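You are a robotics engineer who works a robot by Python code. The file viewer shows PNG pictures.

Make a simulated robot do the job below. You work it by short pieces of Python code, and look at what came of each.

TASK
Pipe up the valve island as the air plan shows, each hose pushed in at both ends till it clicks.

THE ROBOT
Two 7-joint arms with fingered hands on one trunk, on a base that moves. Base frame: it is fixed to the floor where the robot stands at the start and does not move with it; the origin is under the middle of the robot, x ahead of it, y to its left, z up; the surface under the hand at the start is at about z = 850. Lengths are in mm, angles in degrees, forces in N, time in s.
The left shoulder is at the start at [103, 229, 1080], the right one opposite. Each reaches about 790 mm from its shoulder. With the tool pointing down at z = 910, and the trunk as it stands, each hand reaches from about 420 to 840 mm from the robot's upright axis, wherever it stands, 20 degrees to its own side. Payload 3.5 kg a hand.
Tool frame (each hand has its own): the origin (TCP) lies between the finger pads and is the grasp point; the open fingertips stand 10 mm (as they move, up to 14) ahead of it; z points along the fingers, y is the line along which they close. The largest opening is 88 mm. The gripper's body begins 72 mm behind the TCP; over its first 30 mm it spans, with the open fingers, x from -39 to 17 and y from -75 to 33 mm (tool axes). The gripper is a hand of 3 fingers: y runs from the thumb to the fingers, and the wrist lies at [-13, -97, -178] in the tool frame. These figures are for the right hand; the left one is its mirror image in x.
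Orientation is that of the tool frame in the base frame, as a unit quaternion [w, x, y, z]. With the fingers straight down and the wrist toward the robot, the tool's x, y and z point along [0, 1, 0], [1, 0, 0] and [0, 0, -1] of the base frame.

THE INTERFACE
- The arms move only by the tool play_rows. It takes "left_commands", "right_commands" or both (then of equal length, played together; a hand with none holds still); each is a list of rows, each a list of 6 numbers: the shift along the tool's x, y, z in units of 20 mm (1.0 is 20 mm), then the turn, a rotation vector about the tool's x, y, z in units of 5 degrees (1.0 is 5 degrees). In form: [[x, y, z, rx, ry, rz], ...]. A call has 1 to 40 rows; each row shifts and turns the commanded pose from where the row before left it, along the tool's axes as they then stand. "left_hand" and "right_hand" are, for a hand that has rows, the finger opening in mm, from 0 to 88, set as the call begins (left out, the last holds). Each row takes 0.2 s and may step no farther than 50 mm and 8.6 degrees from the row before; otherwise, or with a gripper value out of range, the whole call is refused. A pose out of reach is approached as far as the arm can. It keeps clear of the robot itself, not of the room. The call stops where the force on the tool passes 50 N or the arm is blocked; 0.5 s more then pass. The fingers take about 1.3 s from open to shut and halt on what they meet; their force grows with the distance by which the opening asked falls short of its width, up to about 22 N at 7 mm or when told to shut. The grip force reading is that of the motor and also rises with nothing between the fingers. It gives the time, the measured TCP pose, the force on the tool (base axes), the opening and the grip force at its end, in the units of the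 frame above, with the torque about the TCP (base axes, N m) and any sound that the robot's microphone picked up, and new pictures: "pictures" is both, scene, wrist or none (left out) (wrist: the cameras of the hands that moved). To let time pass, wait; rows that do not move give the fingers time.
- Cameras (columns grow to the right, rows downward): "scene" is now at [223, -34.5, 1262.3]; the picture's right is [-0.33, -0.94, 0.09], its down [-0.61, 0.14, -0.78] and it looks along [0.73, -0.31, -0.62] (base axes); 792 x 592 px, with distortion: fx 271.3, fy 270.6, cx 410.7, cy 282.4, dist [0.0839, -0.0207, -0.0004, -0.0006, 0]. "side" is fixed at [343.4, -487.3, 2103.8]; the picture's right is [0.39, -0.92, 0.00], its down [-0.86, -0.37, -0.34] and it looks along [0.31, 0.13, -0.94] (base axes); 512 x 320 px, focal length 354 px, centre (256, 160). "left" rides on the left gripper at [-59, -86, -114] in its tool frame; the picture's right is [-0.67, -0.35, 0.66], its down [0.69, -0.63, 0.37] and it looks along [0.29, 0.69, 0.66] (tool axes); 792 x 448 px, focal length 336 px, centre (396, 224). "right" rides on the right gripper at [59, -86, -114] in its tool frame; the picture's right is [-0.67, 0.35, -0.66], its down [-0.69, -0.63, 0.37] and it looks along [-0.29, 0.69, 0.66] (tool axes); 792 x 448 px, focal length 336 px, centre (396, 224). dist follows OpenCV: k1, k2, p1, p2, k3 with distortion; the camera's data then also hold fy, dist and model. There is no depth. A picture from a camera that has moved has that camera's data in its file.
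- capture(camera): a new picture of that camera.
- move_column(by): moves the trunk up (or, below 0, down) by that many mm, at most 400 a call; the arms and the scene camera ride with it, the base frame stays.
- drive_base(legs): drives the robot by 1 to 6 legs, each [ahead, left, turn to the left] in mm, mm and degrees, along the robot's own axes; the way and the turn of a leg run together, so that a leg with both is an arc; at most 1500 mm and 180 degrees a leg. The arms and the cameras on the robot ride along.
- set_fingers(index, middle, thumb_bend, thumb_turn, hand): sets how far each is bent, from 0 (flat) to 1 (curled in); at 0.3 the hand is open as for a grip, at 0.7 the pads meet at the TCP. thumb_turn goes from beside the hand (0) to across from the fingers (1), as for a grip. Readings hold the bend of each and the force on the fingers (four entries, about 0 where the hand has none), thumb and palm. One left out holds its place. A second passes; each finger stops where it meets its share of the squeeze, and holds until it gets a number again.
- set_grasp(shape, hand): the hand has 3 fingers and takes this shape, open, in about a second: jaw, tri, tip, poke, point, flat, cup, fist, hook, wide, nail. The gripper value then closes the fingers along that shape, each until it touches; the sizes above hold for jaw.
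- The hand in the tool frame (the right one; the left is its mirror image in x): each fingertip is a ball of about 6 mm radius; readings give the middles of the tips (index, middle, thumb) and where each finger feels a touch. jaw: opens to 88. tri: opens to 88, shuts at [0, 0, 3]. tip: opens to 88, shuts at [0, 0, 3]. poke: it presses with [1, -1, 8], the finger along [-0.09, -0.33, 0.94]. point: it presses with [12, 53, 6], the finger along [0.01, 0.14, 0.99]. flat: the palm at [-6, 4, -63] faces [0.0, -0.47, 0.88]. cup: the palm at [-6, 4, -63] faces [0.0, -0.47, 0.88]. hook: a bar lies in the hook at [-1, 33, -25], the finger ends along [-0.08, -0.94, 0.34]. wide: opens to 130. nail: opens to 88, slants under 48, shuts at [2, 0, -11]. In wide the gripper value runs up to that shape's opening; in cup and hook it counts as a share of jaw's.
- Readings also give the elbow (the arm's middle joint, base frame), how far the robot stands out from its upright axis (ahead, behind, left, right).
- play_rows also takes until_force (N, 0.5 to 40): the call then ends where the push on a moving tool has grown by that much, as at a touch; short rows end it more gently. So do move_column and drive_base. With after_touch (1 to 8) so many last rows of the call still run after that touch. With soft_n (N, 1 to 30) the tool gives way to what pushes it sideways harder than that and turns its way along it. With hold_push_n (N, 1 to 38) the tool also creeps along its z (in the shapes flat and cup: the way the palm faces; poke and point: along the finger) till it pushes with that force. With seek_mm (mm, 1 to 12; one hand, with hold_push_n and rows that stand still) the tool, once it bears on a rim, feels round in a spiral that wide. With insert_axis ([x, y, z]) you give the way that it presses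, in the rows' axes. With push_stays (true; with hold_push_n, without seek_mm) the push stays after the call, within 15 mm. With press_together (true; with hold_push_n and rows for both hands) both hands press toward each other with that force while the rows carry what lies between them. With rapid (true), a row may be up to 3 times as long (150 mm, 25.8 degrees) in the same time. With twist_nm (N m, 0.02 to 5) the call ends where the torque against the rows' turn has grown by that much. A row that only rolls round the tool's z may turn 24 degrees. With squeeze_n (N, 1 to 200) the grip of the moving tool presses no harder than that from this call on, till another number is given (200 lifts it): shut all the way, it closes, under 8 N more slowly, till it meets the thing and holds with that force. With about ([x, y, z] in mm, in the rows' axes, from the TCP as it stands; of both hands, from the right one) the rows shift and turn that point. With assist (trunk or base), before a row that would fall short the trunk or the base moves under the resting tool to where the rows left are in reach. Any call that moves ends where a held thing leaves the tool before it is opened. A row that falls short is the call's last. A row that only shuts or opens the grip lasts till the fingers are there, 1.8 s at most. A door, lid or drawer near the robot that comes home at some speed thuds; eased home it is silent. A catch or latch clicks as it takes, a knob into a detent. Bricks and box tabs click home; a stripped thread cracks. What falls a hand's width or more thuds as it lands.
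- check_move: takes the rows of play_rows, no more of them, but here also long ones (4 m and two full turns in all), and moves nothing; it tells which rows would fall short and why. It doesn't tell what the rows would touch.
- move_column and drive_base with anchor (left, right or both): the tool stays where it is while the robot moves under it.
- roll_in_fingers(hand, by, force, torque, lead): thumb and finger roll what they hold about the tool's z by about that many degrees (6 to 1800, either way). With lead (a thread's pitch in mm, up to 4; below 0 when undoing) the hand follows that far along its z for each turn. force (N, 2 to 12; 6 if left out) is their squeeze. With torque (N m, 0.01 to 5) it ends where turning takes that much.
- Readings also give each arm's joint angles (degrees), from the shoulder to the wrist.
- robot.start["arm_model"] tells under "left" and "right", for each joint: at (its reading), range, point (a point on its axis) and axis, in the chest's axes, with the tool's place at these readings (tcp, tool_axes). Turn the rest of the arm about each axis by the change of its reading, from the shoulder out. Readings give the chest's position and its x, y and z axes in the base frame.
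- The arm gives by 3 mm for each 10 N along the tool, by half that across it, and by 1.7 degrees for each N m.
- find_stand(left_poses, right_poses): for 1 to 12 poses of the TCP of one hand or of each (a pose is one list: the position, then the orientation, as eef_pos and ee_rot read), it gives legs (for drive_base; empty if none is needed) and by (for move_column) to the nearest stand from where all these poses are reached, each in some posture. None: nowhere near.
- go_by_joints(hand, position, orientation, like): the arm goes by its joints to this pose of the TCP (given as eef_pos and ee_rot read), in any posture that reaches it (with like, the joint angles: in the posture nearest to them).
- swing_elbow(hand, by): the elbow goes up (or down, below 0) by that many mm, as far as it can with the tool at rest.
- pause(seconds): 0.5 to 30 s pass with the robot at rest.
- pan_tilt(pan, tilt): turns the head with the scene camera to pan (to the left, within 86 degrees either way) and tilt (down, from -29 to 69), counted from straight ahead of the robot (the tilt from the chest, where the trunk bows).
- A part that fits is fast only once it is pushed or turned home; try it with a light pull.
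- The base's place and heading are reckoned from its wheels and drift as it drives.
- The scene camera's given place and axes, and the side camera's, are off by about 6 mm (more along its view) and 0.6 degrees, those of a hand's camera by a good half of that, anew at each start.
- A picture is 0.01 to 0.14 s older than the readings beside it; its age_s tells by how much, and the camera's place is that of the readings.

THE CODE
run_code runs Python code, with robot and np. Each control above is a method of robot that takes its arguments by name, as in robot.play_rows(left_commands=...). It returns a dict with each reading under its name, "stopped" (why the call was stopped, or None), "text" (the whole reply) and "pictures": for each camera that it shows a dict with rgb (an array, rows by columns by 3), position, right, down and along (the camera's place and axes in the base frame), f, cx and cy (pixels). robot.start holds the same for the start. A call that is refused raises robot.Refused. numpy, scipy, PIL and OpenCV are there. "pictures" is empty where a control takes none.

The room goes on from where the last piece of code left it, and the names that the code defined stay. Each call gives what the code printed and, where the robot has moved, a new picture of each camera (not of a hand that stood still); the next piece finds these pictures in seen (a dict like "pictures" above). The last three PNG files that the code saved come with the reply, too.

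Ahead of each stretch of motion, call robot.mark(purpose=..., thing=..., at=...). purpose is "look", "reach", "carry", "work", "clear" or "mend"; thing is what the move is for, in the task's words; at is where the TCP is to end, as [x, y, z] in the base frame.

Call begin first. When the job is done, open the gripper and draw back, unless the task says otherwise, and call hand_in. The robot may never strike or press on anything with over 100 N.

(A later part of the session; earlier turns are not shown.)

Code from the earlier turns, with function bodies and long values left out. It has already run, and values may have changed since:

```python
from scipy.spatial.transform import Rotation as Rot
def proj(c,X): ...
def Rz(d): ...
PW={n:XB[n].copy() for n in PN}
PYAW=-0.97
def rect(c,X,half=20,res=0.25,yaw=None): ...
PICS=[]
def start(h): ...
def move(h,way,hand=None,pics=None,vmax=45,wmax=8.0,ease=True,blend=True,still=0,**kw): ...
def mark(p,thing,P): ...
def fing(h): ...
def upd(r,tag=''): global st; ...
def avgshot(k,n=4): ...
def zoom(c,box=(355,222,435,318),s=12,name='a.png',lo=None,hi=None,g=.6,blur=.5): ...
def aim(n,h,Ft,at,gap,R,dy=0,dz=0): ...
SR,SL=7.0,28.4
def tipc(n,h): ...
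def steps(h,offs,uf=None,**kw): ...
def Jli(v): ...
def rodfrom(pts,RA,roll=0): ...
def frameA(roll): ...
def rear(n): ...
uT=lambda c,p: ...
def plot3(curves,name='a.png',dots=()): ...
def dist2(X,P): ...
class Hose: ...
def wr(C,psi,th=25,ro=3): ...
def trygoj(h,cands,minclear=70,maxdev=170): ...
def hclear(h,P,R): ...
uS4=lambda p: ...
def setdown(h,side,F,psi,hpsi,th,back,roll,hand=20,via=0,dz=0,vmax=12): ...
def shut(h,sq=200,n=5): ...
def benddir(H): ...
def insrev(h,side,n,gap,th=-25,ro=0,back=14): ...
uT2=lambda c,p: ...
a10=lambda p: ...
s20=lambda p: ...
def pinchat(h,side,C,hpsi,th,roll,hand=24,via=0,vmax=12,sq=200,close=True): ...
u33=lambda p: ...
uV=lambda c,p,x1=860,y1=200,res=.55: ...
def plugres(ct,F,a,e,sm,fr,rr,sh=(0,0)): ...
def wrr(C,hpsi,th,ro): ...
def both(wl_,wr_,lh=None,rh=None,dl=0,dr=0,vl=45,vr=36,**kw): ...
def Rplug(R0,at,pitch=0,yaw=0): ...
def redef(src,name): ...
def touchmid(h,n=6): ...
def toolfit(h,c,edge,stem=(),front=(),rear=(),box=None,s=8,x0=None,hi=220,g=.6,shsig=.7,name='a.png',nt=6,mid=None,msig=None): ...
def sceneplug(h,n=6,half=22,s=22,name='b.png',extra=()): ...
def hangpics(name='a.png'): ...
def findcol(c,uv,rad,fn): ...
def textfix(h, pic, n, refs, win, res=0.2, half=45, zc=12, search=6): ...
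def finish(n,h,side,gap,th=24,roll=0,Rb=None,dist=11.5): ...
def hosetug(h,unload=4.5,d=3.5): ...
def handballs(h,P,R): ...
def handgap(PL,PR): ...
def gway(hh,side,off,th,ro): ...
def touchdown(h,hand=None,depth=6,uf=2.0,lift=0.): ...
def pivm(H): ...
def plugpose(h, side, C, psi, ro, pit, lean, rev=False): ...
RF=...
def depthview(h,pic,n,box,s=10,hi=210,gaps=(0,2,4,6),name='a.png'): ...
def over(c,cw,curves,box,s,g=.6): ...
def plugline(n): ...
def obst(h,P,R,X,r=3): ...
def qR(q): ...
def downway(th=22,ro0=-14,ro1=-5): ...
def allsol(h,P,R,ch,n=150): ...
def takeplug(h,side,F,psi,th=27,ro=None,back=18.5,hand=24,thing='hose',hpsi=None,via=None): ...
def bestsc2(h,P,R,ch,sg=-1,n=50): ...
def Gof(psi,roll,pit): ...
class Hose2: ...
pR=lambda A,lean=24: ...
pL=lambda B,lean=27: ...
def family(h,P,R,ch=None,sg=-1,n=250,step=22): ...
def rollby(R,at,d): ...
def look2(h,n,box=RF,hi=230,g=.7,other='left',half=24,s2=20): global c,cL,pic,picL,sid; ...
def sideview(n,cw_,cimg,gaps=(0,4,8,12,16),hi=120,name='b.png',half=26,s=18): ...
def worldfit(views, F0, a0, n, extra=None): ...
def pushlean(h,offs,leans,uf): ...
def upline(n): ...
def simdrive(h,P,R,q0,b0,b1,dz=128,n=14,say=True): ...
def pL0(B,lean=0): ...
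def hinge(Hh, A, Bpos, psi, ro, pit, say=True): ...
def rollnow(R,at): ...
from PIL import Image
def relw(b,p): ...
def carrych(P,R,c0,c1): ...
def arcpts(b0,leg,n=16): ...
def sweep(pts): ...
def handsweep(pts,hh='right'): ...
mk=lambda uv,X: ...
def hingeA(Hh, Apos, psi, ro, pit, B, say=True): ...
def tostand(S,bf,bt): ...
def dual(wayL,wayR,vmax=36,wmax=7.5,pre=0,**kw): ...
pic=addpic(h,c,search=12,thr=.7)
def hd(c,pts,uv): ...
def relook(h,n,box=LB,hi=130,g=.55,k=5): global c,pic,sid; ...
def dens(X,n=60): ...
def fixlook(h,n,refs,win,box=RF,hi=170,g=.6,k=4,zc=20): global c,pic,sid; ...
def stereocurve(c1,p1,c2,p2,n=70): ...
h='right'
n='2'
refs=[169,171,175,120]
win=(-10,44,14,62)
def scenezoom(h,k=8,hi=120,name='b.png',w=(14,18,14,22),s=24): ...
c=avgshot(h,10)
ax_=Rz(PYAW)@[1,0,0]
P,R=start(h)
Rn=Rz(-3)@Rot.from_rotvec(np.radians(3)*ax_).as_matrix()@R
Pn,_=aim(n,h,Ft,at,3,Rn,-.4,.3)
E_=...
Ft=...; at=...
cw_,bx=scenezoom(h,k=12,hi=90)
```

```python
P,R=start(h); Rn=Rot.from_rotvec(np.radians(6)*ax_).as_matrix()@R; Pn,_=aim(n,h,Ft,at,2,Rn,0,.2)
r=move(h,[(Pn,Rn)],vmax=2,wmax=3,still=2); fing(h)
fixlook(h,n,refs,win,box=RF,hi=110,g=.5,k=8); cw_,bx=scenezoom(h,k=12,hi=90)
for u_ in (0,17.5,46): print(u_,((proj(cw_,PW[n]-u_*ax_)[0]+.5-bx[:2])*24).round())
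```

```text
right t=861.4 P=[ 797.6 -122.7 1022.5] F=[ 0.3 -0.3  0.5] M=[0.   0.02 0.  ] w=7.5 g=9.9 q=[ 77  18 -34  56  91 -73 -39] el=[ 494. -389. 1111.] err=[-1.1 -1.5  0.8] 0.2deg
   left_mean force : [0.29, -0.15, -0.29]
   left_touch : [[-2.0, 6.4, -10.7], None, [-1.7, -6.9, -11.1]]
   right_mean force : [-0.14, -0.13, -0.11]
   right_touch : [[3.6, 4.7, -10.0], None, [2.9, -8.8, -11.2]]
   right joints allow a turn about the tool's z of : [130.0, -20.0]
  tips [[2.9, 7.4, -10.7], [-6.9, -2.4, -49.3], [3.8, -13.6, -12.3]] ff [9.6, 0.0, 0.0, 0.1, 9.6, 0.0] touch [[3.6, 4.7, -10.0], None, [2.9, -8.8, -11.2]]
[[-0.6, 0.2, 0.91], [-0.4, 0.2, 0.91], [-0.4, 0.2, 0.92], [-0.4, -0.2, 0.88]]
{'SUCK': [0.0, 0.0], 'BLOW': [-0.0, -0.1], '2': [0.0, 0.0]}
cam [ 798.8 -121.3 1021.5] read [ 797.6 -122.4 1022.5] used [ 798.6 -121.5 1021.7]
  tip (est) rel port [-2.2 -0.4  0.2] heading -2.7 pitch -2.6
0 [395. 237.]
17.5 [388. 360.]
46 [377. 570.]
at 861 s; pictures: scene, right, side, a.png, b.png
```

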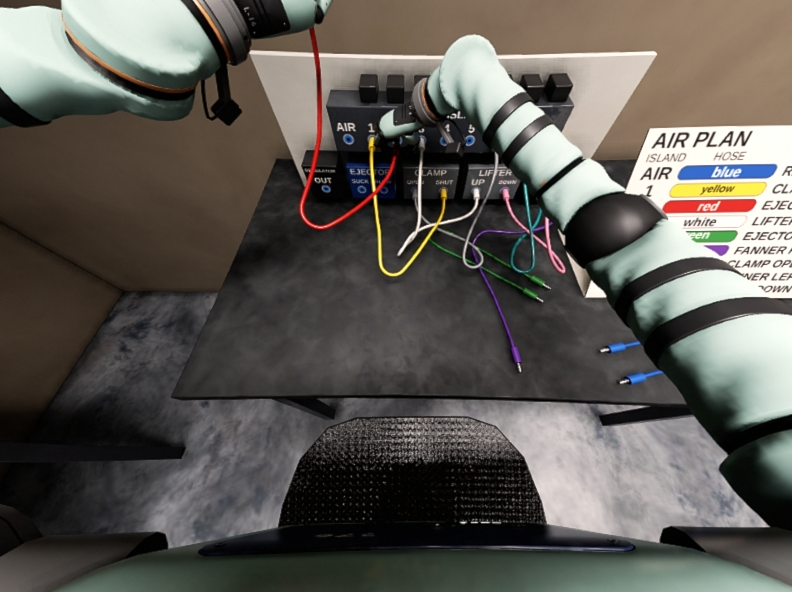

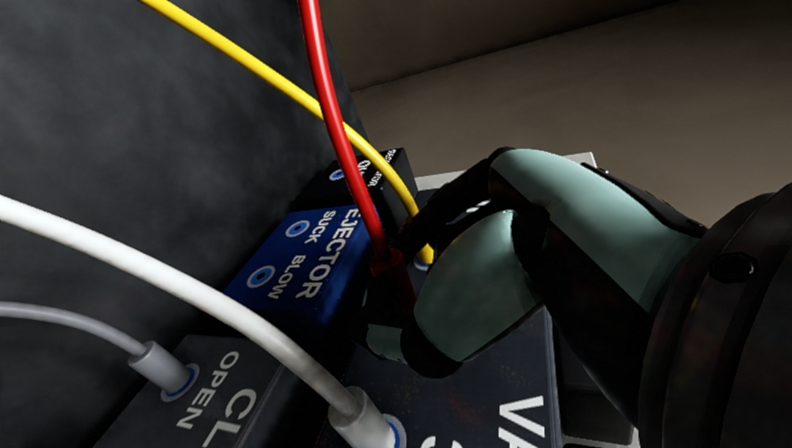

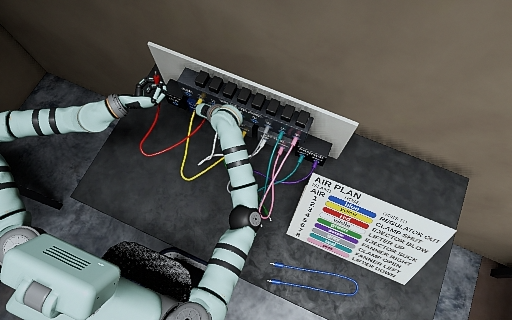

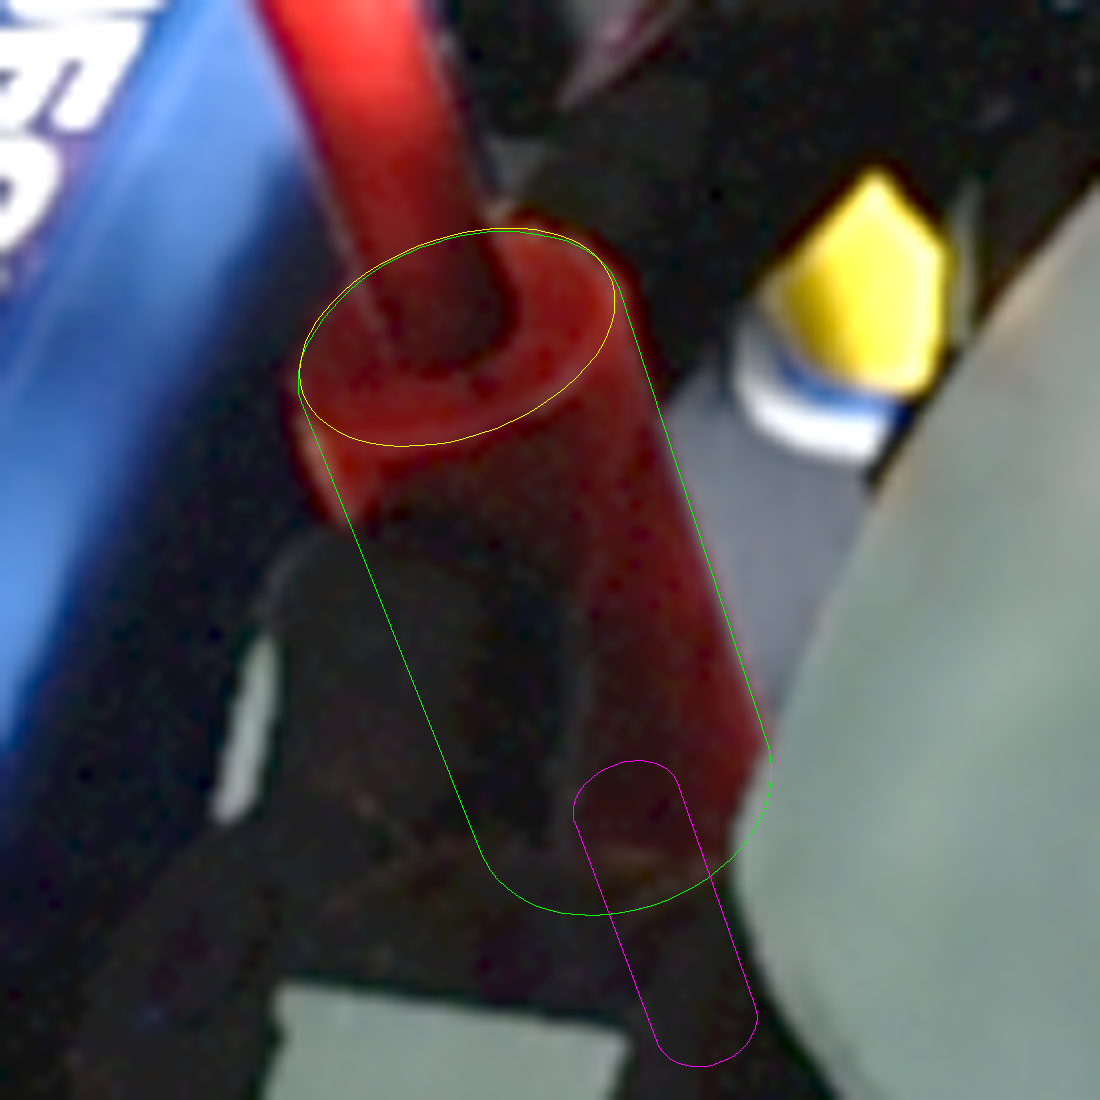

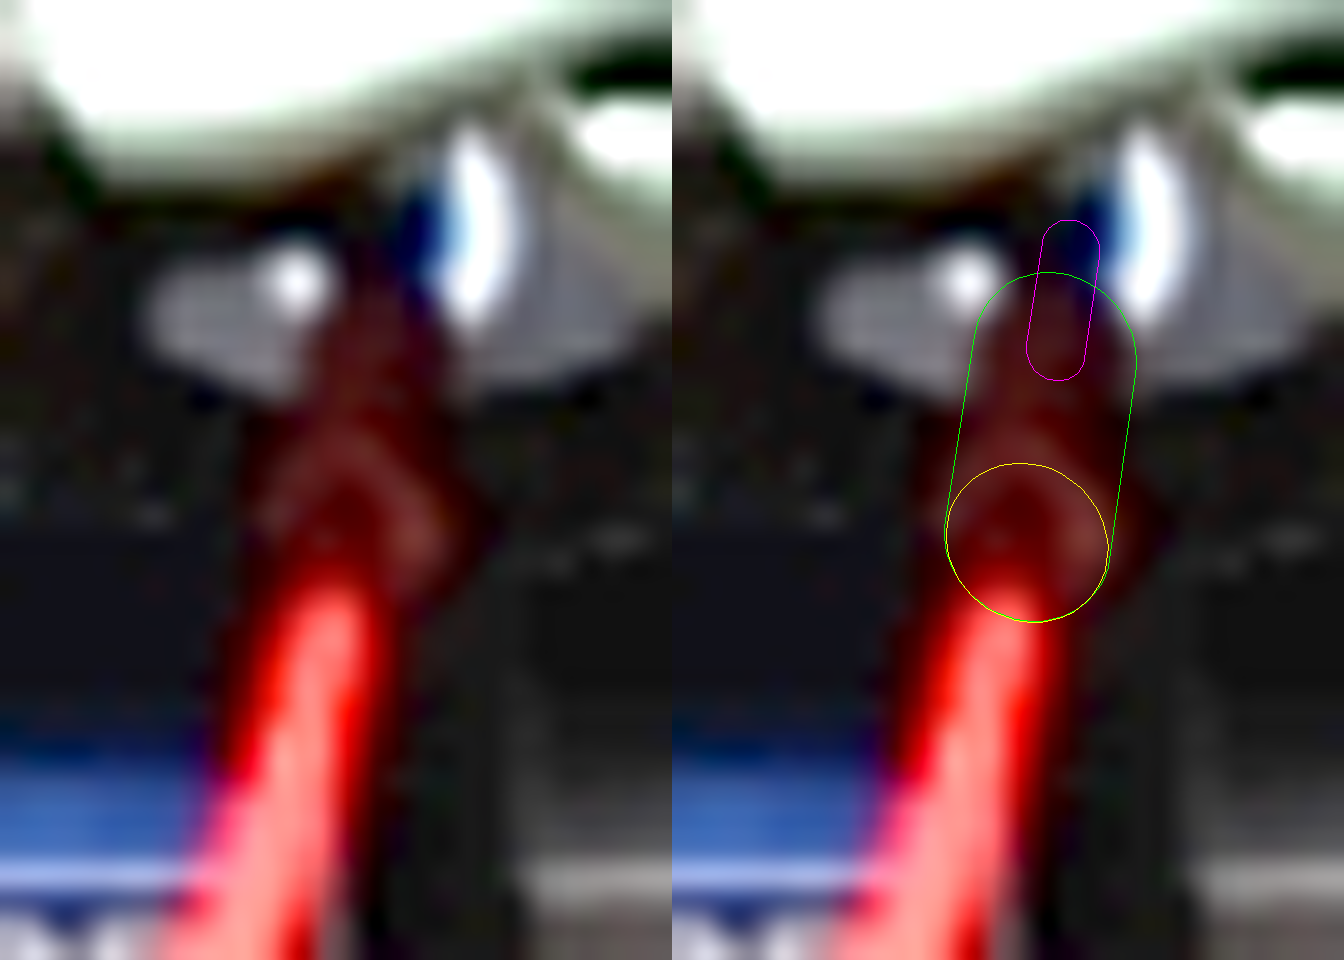

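```python
mark('work','red hose',start(h)[0]+[18,0,0])
r=steps(h,[(1.5,0,0),(3,0,0),(4.5,-.2,-.2),(6,-.4,-.4)],uf=3.5)
fixlook(h,n,refs,win,box=RF,hi=110,g=.5,k=5); cw_,bx=scenezoom(h,k=8,hi=90)
```

```text
right t=862.9 P=[ 801.9 -121.7 1021.2] F=[ 0.3 -1.1 -0.3] M=[ 0.    0.03 -0.01] w=7.1 g=16.1 q=[ 78  17 -34  54  91 -73 -41] el=[ 495. -386. 1112.] err=[-2.7  0.3 -0.1] 0.2deg
  STOPPED: stopped in row 4 (right hand): the force on the tool changed by as much as was asked; the commanded pose now lies on the row's line, as far along as the tool got
   left_touch : [[-1.8, 5.1, -10.7], None, [-2.2, -8.1, -10.7]]
   right_touch : [[4.4, 4.9, -10.0], None, [1.7, -8.7, -10.6]]
   right joints allow a turn about the tool's z of : [130.0, -20.0]
   stopped in row 4 (right hand) : the force on the tool changed by as much as was asked; the commanded pose now lies on the row's line, as far along as the tool got
  tips [[3.9, 7.9, -9.5], [-6.9, -2.4, -49.3], [3.8, -13.6, -12.3]] ff [13.9, 0.1, 0.0, 0.0, 14.9, 0.0] touch [[4.4, 4.9, -10.0], None, [1.7, -8.7, -10.6]]
[[-0.2, 0.0, 0.91], [0.0, 0.0, 0.91], [0.0, 0.0, 0.93], [0.0, -0.4, 0.89]]
{'SUCK': [0.1, -0.0], 'BLOW': [-0.1, 0.0], '2': [-0.0, -0.0]}
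cam [ 803.3 -121.  1021.1] read [ 801.9 -121.7 1021.2] used [ 802.9 -121.2 1021.1]
  tip (est) rel port [ 2.2 -0.1 -0.5] heading -2.8 pitch -2.7
at 863 s; pictures: scene, right, side, a.png, b.png
```

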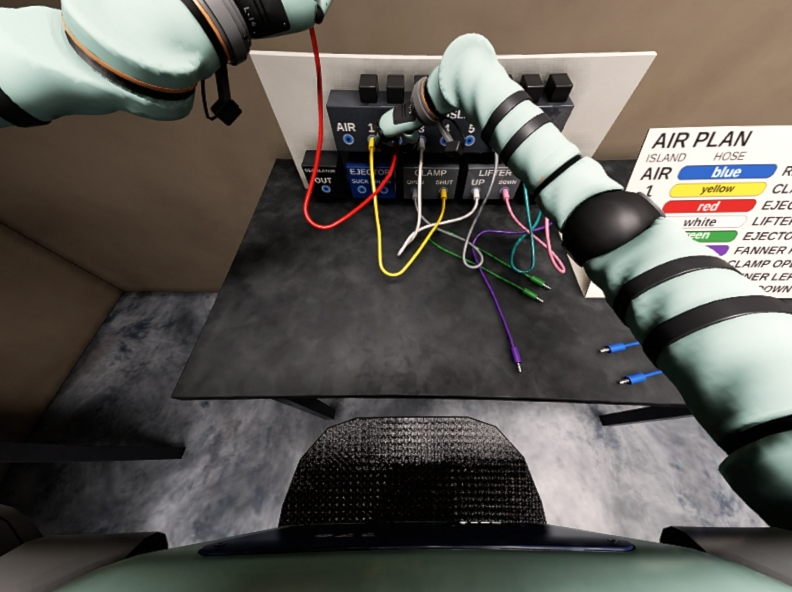

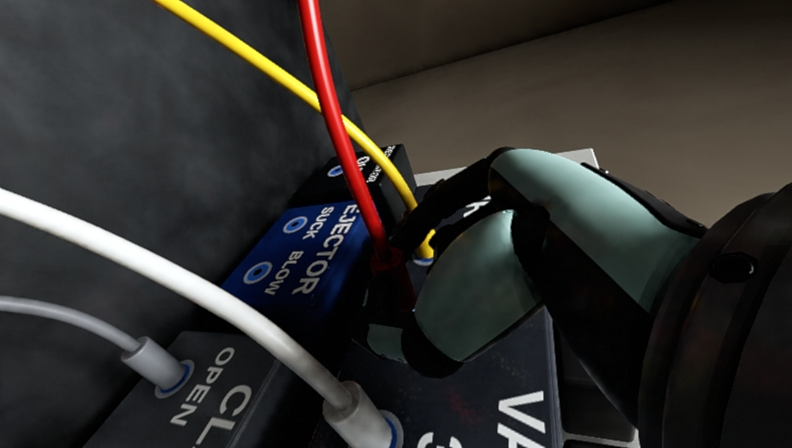

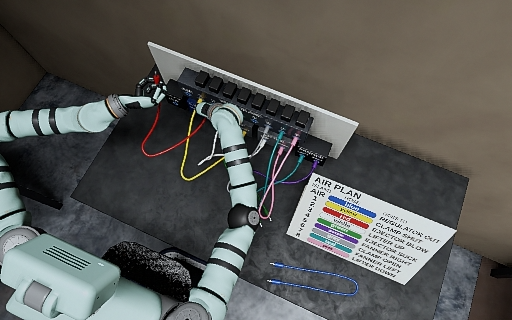

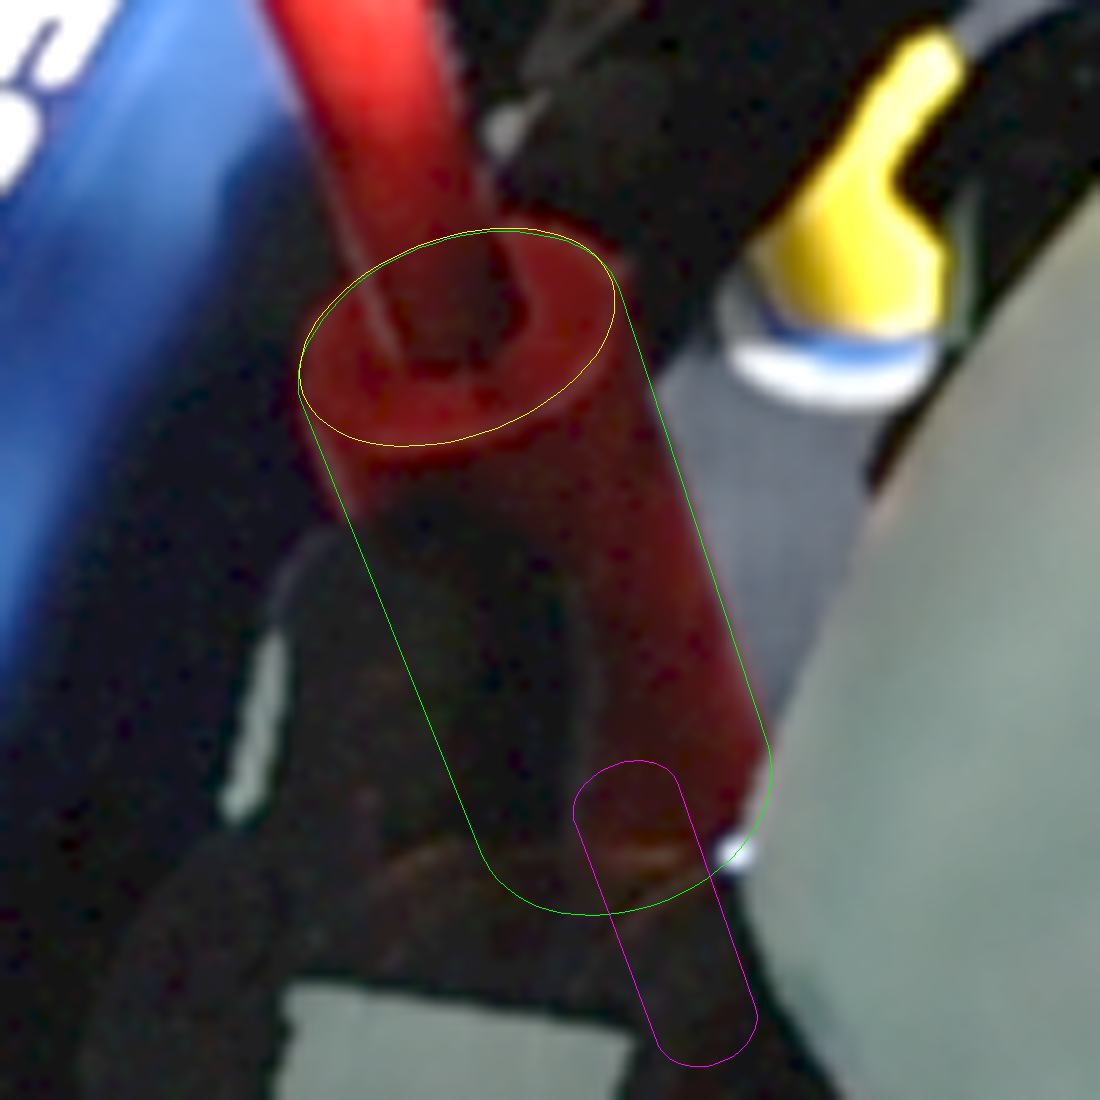

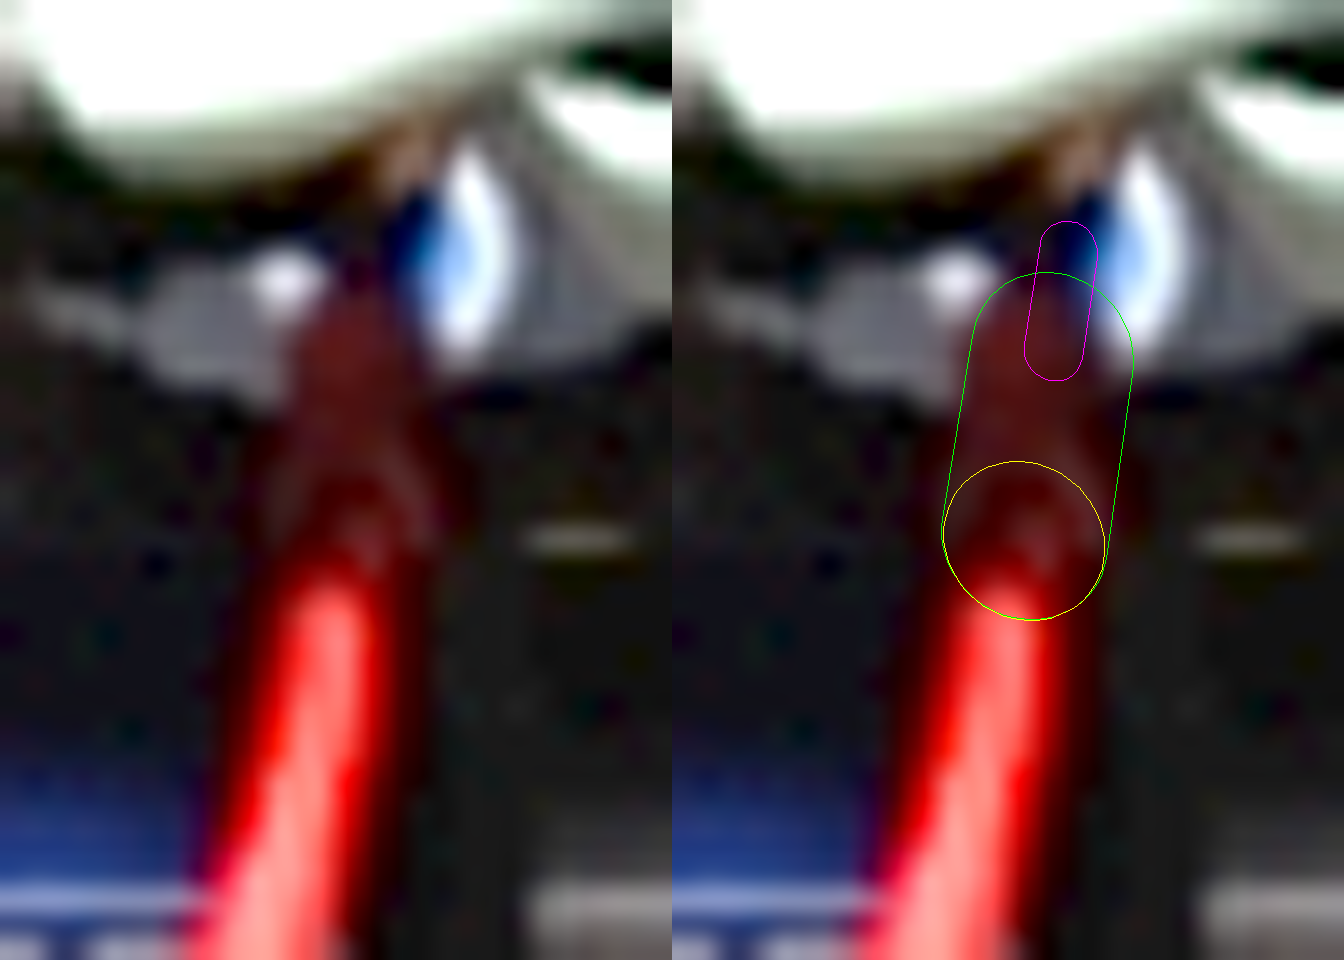

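```python
r=upd(robot.pause(seconds=1.0)); print({k:v for k,v in r.items() if k.startswith('right') and ('force' in k or 'touch' in k or 'moment' in k or 'tips' in k)})
c=avgshot(h,12); Image.fromarray(zoom(c,RF,10,None,hi=110,g=.5)).save('a.png')
cw_,bx=scenezoom(h,k=16,hi=200,w=(36,26,32,22),s=12)
cs=PICS[-1]['c']; im=rect(cw_,PW[n]-[14,0,0],22,.05).astype(float); 
Image.fromarray(np.hstack([np.clip((im[...,k_]/m_)**.6*255,0,255).astype(np.uint8) for k_,m_ in ((0,90),(1,90))])).save('c.png')
```

```text
{'right_ft_force': [-1.3, -0.6, -0.8], 'right_mean force': [-0.98, 0.28, -0.44], 'right_moment': [0.0, 0.0, 0.02], 'right_grip_force': 9.7, 'right_finger forces': [10.4, 0.1, 0.1, 0.1, 10.0, 0.0], 'right_fingertips': [[2.4, 7.6, -10.1], [-6.9, -2.4, -49.3], [1.3, -13.0, -12.3]], 'right_touch': [[1.6, 5.0, -9.5], None, [2.1, -8.7, -11.5]]}
at 864 s; pictures: scene, side, a.png, b.png, c.png
```

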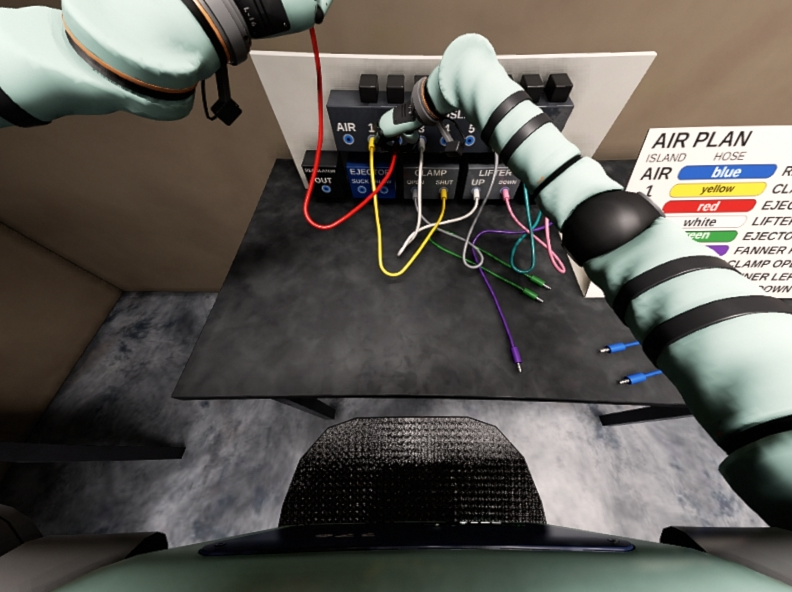

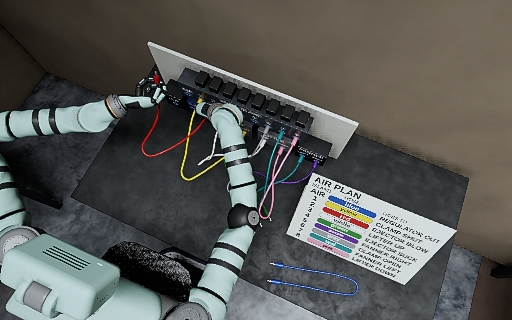

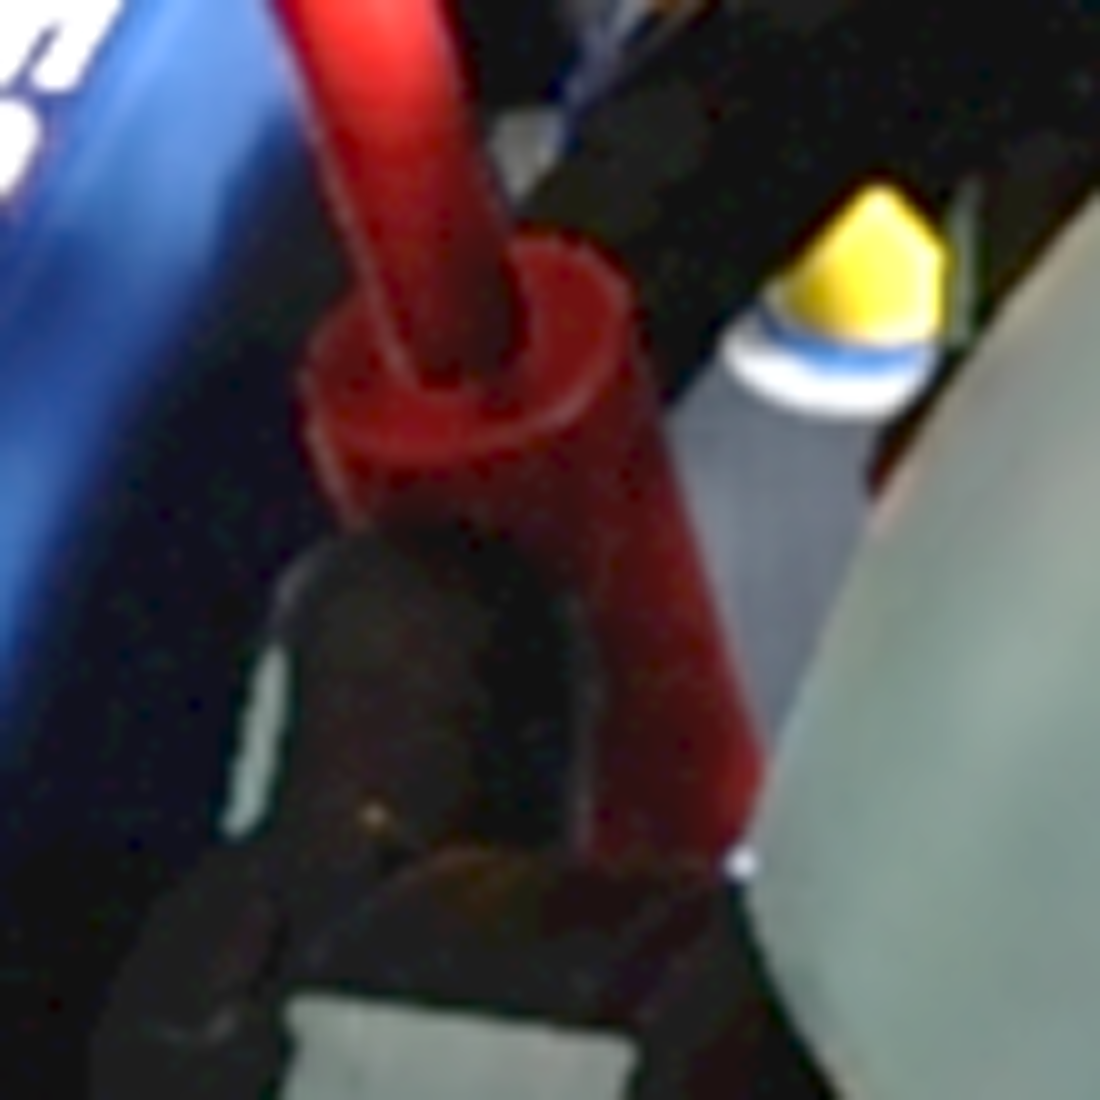

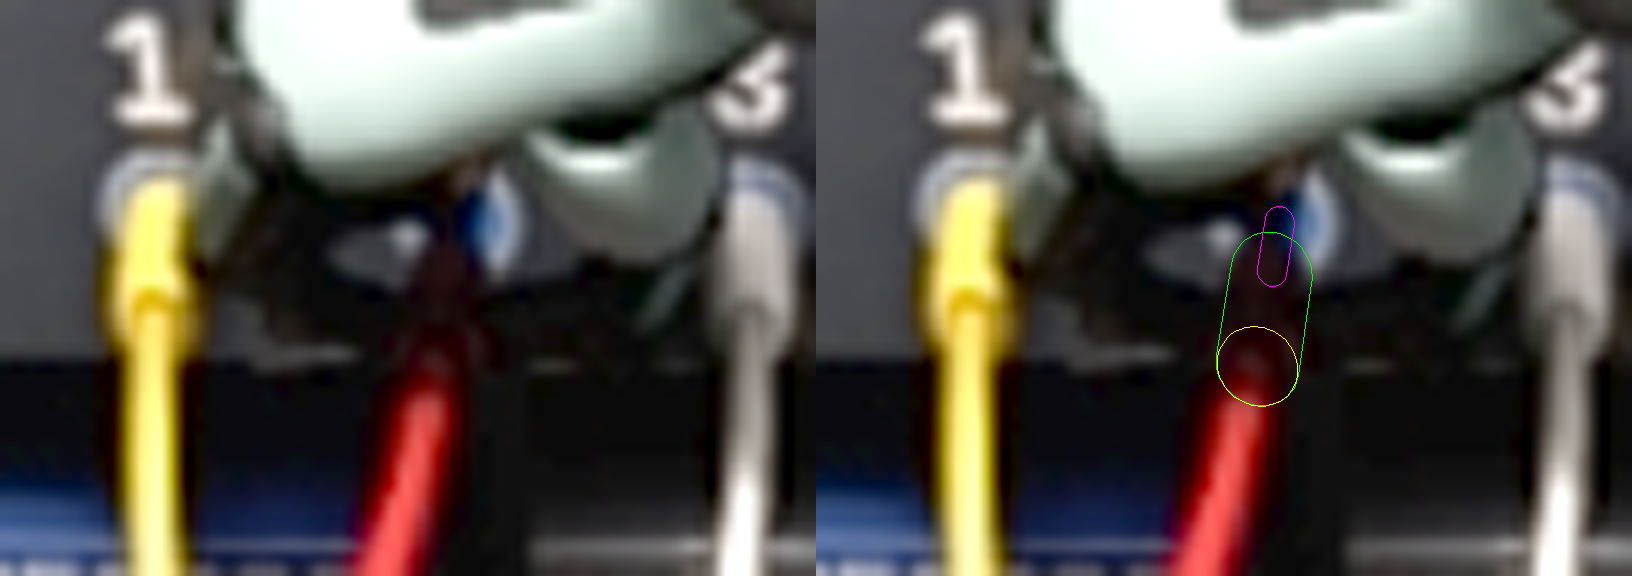

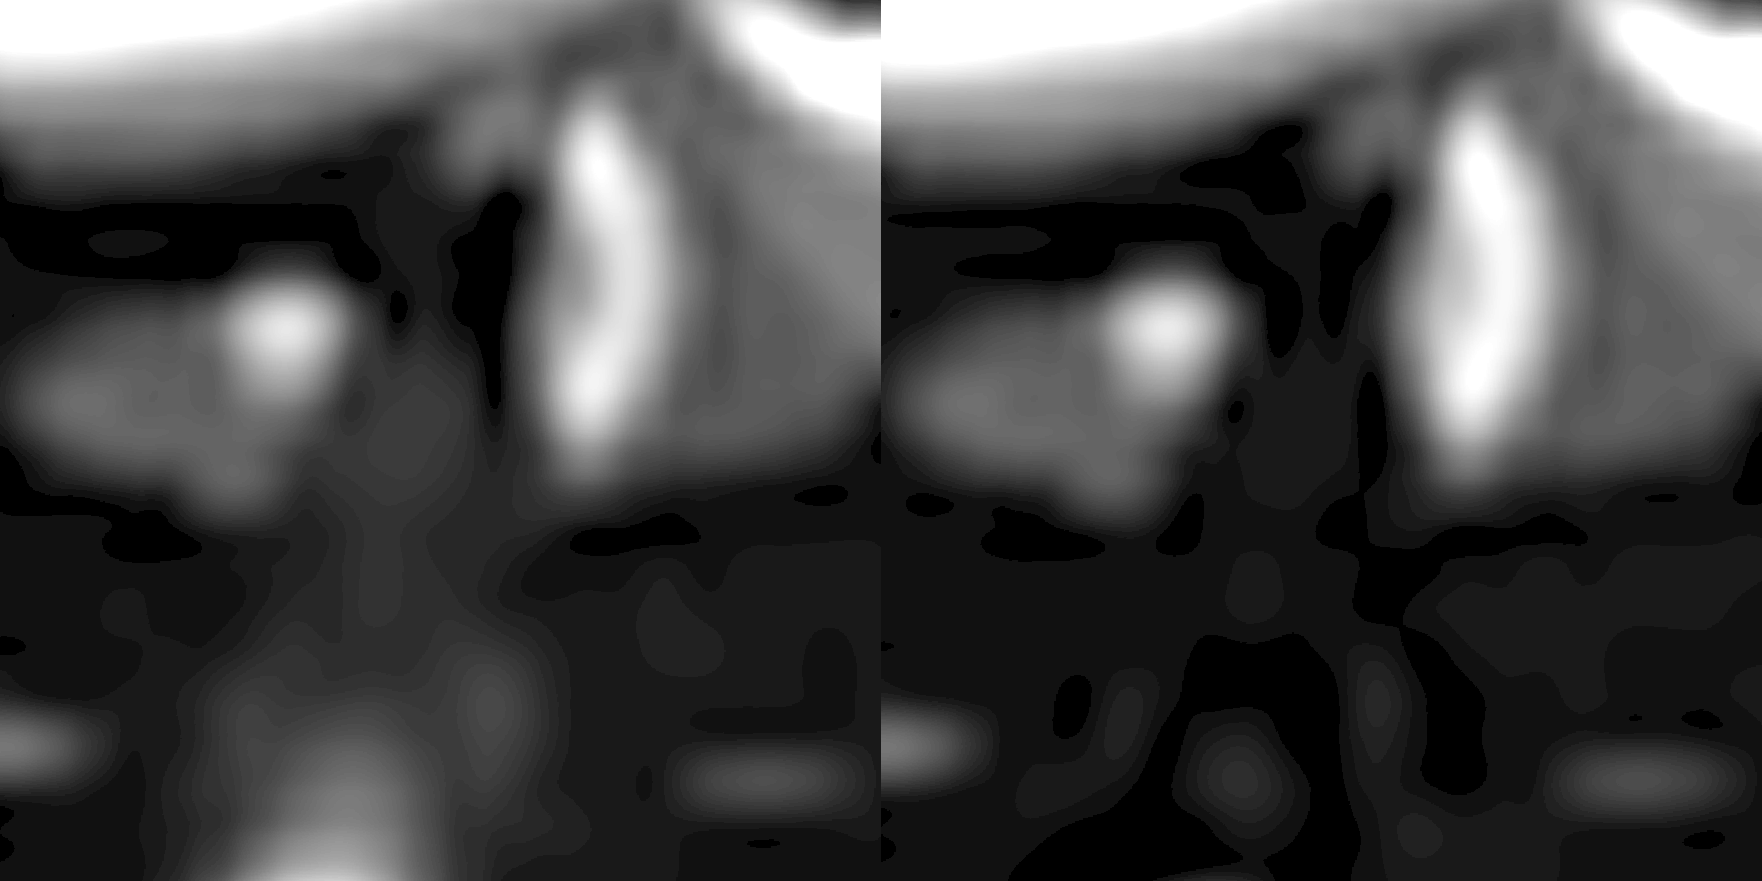

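```python
P,R=start(h); m_=P+R@touchmid(h,1)[0]; d_=Rz(-PYAW)@(m_-PW[n]); print('pinch rel port',d_.round(1))
dy,dz=-np.clip(d_[1],0,3)*.8,-np.clip(d_[2],0,3)*.7
r=pushlean(h,[(1.5,dy*.35,dz*.35),(3,dy*.7,dz*.7),(5,dy,dz),(7,dy,dz),(9,dy,dz)],[0,0,0,0,0],uf=9)
fixlook(h,n,refs,win,box=RF,hi=110,g=.5,k=5); depthview(h,pic,n,RF,hi=110,gaps=(4,7,10,13))
```

```text
pinch rel port [-32.3   1.2   1.7]
right t=865.6 P=[ 809.6 -122.4 1020.8] F=[-3.7  1.3 -0.5] M=[-0.02  0.02  0.02] w=6.5 g=21.7 q=[ 79  16 -33  50  92 -73 -44] el=[ 496. -379. 1118.] err=[-2.2 -0.1  0.9] 0.2deg
   left_touch : [[-2.1, 4.9, -10.1], None, [-1.8, -7.8, -10.9]]
   right_touch : [[1.4, 5.1, -7.1], None, [1.9, -7.6, -9.8]]
   right joints allow a turn about the tool's z of : [140.0, -20.0]
  tips [[2.4, 7.6, -10.1], [-6.9, -2.4, -49.3], [2.9, -11.7, -12.1]] ff [21.0, 0.1, 0.1, 0.1, 19.7, 0.1] touch [[1.4, 5.1, -7.1], None, [1.9, -7.6, -9.8]]
[[-0.2, 0.2, 0.92], [0.0, 0.2, 0.92], [0.0, 0.2, 0.93], [0.0, -0.2, 0.91]]
{'SUCK': [0.1, -0.0], 'BLOW': [-0.0, 0.1], '2': [-0.0, -0.1]}
cam [ 811.1 -122.1 1020. ] read [ 809.7 -122.5 1020.8] used [ 811.  -122.2 1020.1]
  tip (est) rel port [10.3 -0.9 -1.5] heading -2.7 pitch -2.7
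at 866 s; pictures: scene, right, side, a.png
```

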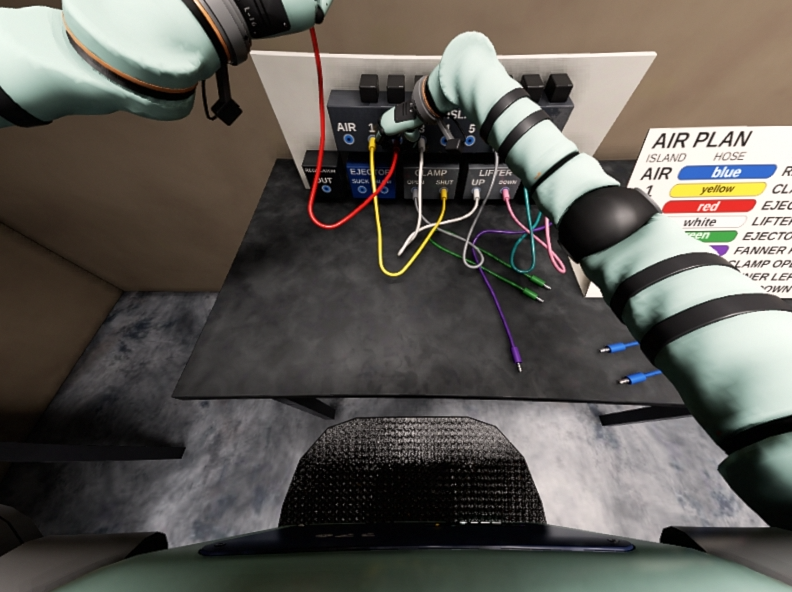

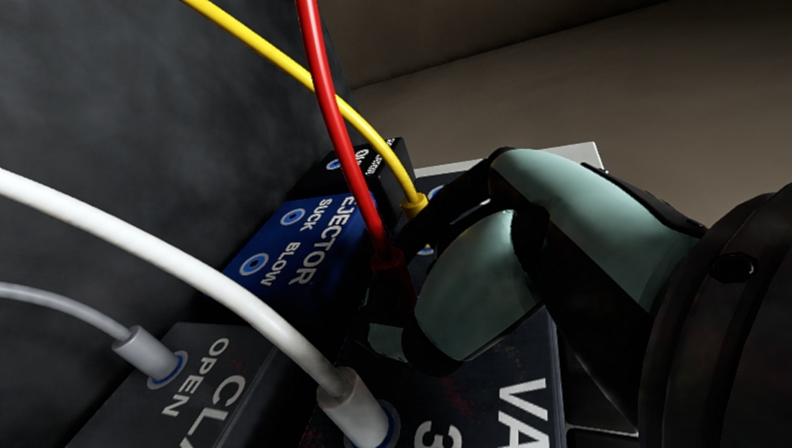

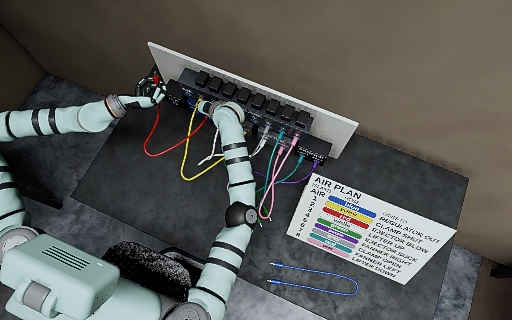

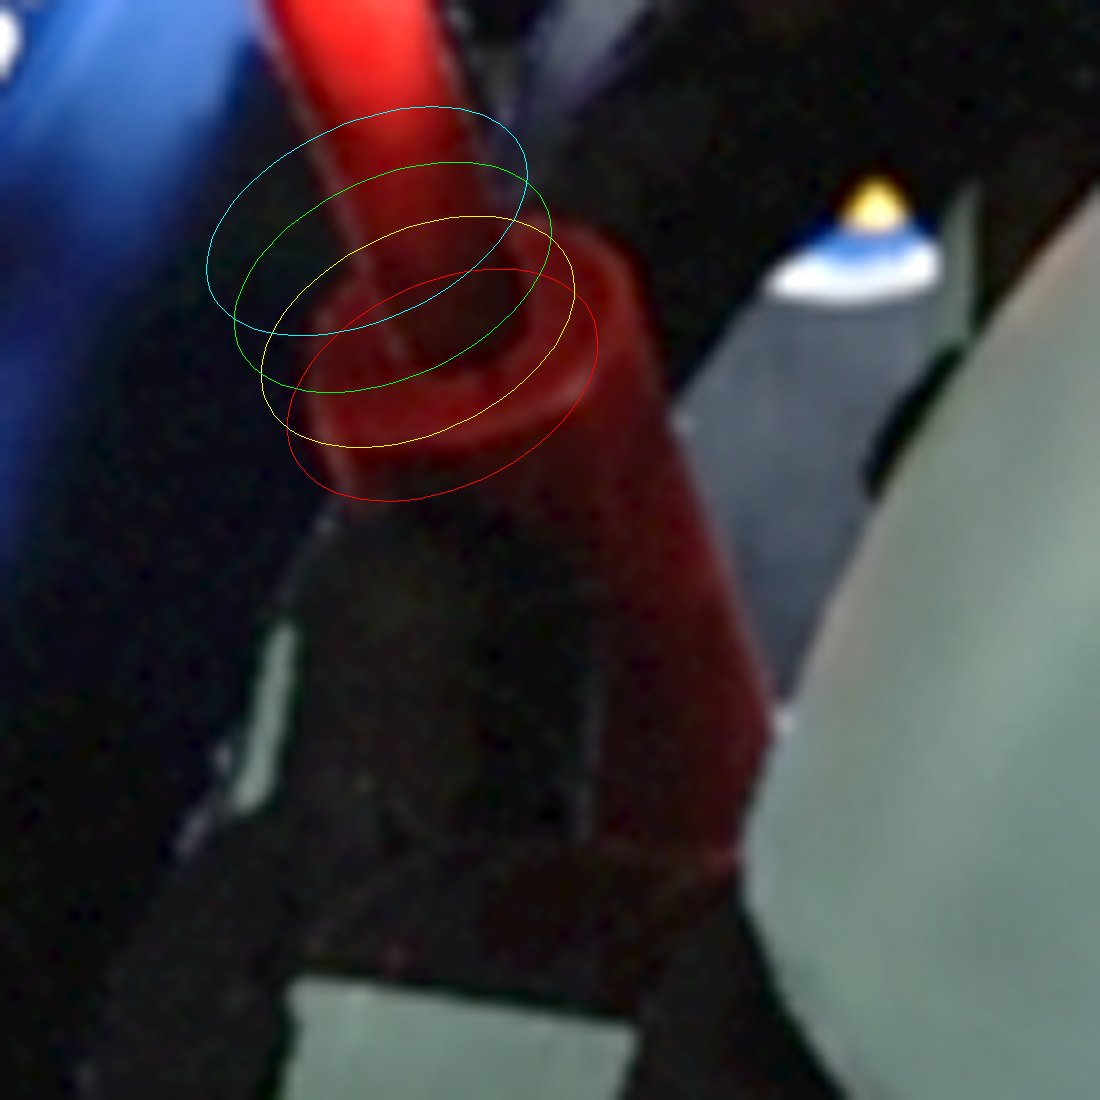

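```python
r=pushlean(h,[(3,0,-.8),(6,0,-1.2),(9,0,-1.2),(11.5,0,-1.2),(13.5,0,-1.2),(15.5,0,-1.2)],[1,2,3,4,4,4],uf=18)
fixlook(h,n,refs,win,box=RF,hi=110,g=.5,k=4); depthview(h,pic,n,RF,hi=110); print(hclear(h,*start(h)))
```

```text
right t=867.2 P=[ 820.4 -122.4 1021.5] F=[-17.4   0.6  -4.8] M=[-0.01 -0.13  0.06] w=7.5 g=22.4 q=[ 79  15 -33  47  89 -68 -48] el=[ 494. -374. 1116.] err=[-6.7  0.2  2.1] 0.3deg
   left_touch : [[-2.2, 5.1, -10.0], None, [-2.4, -7.9, -11.4]]
   right_touch : [[1.2, 5.5, -8.1], None, [4.6, -7.8, -11.1]]
   right joints allow a turn about the tool's z of : [130.0, -20.0]
   heard : snap
  tips [[2.4, 7.6, -10.1], [-6.9, -2.4, -49.3], [4.5, -12.2, -12.3]] ff [23.3, 0.1, 0.0, 0.1, 23.3, 0.0] touch [[1.2, 5.5, -8.1], None, [4.6, -7.8, -11.1]]
[[0.6, 0.8, 0.92], [0.8, 0.8, 0.92], [0.8, 0.8, 0.93], [0.8, 0.4, 0.93]]
{'AIR': [0.0, -0.0], 'OUT': [-0.0, 0.1], 'SUCK': [0.0, -0.1], 'BLOW': [-0.1, -0.0], '2': [0.1, 0.0]}
cam [ 822.1 -121.8 1019.9] read [ 820.5 -122.3 1021.5] used [ 823.  -122.1 1020.1]
  tip (est) rel port [21.8 -0.6  0.5] heading -3.0 pitch 1.4
[93. 78. 27. 24. 18. 15. 12. 64.]
at 867 s; pictures: scene, right, side, a.png
```

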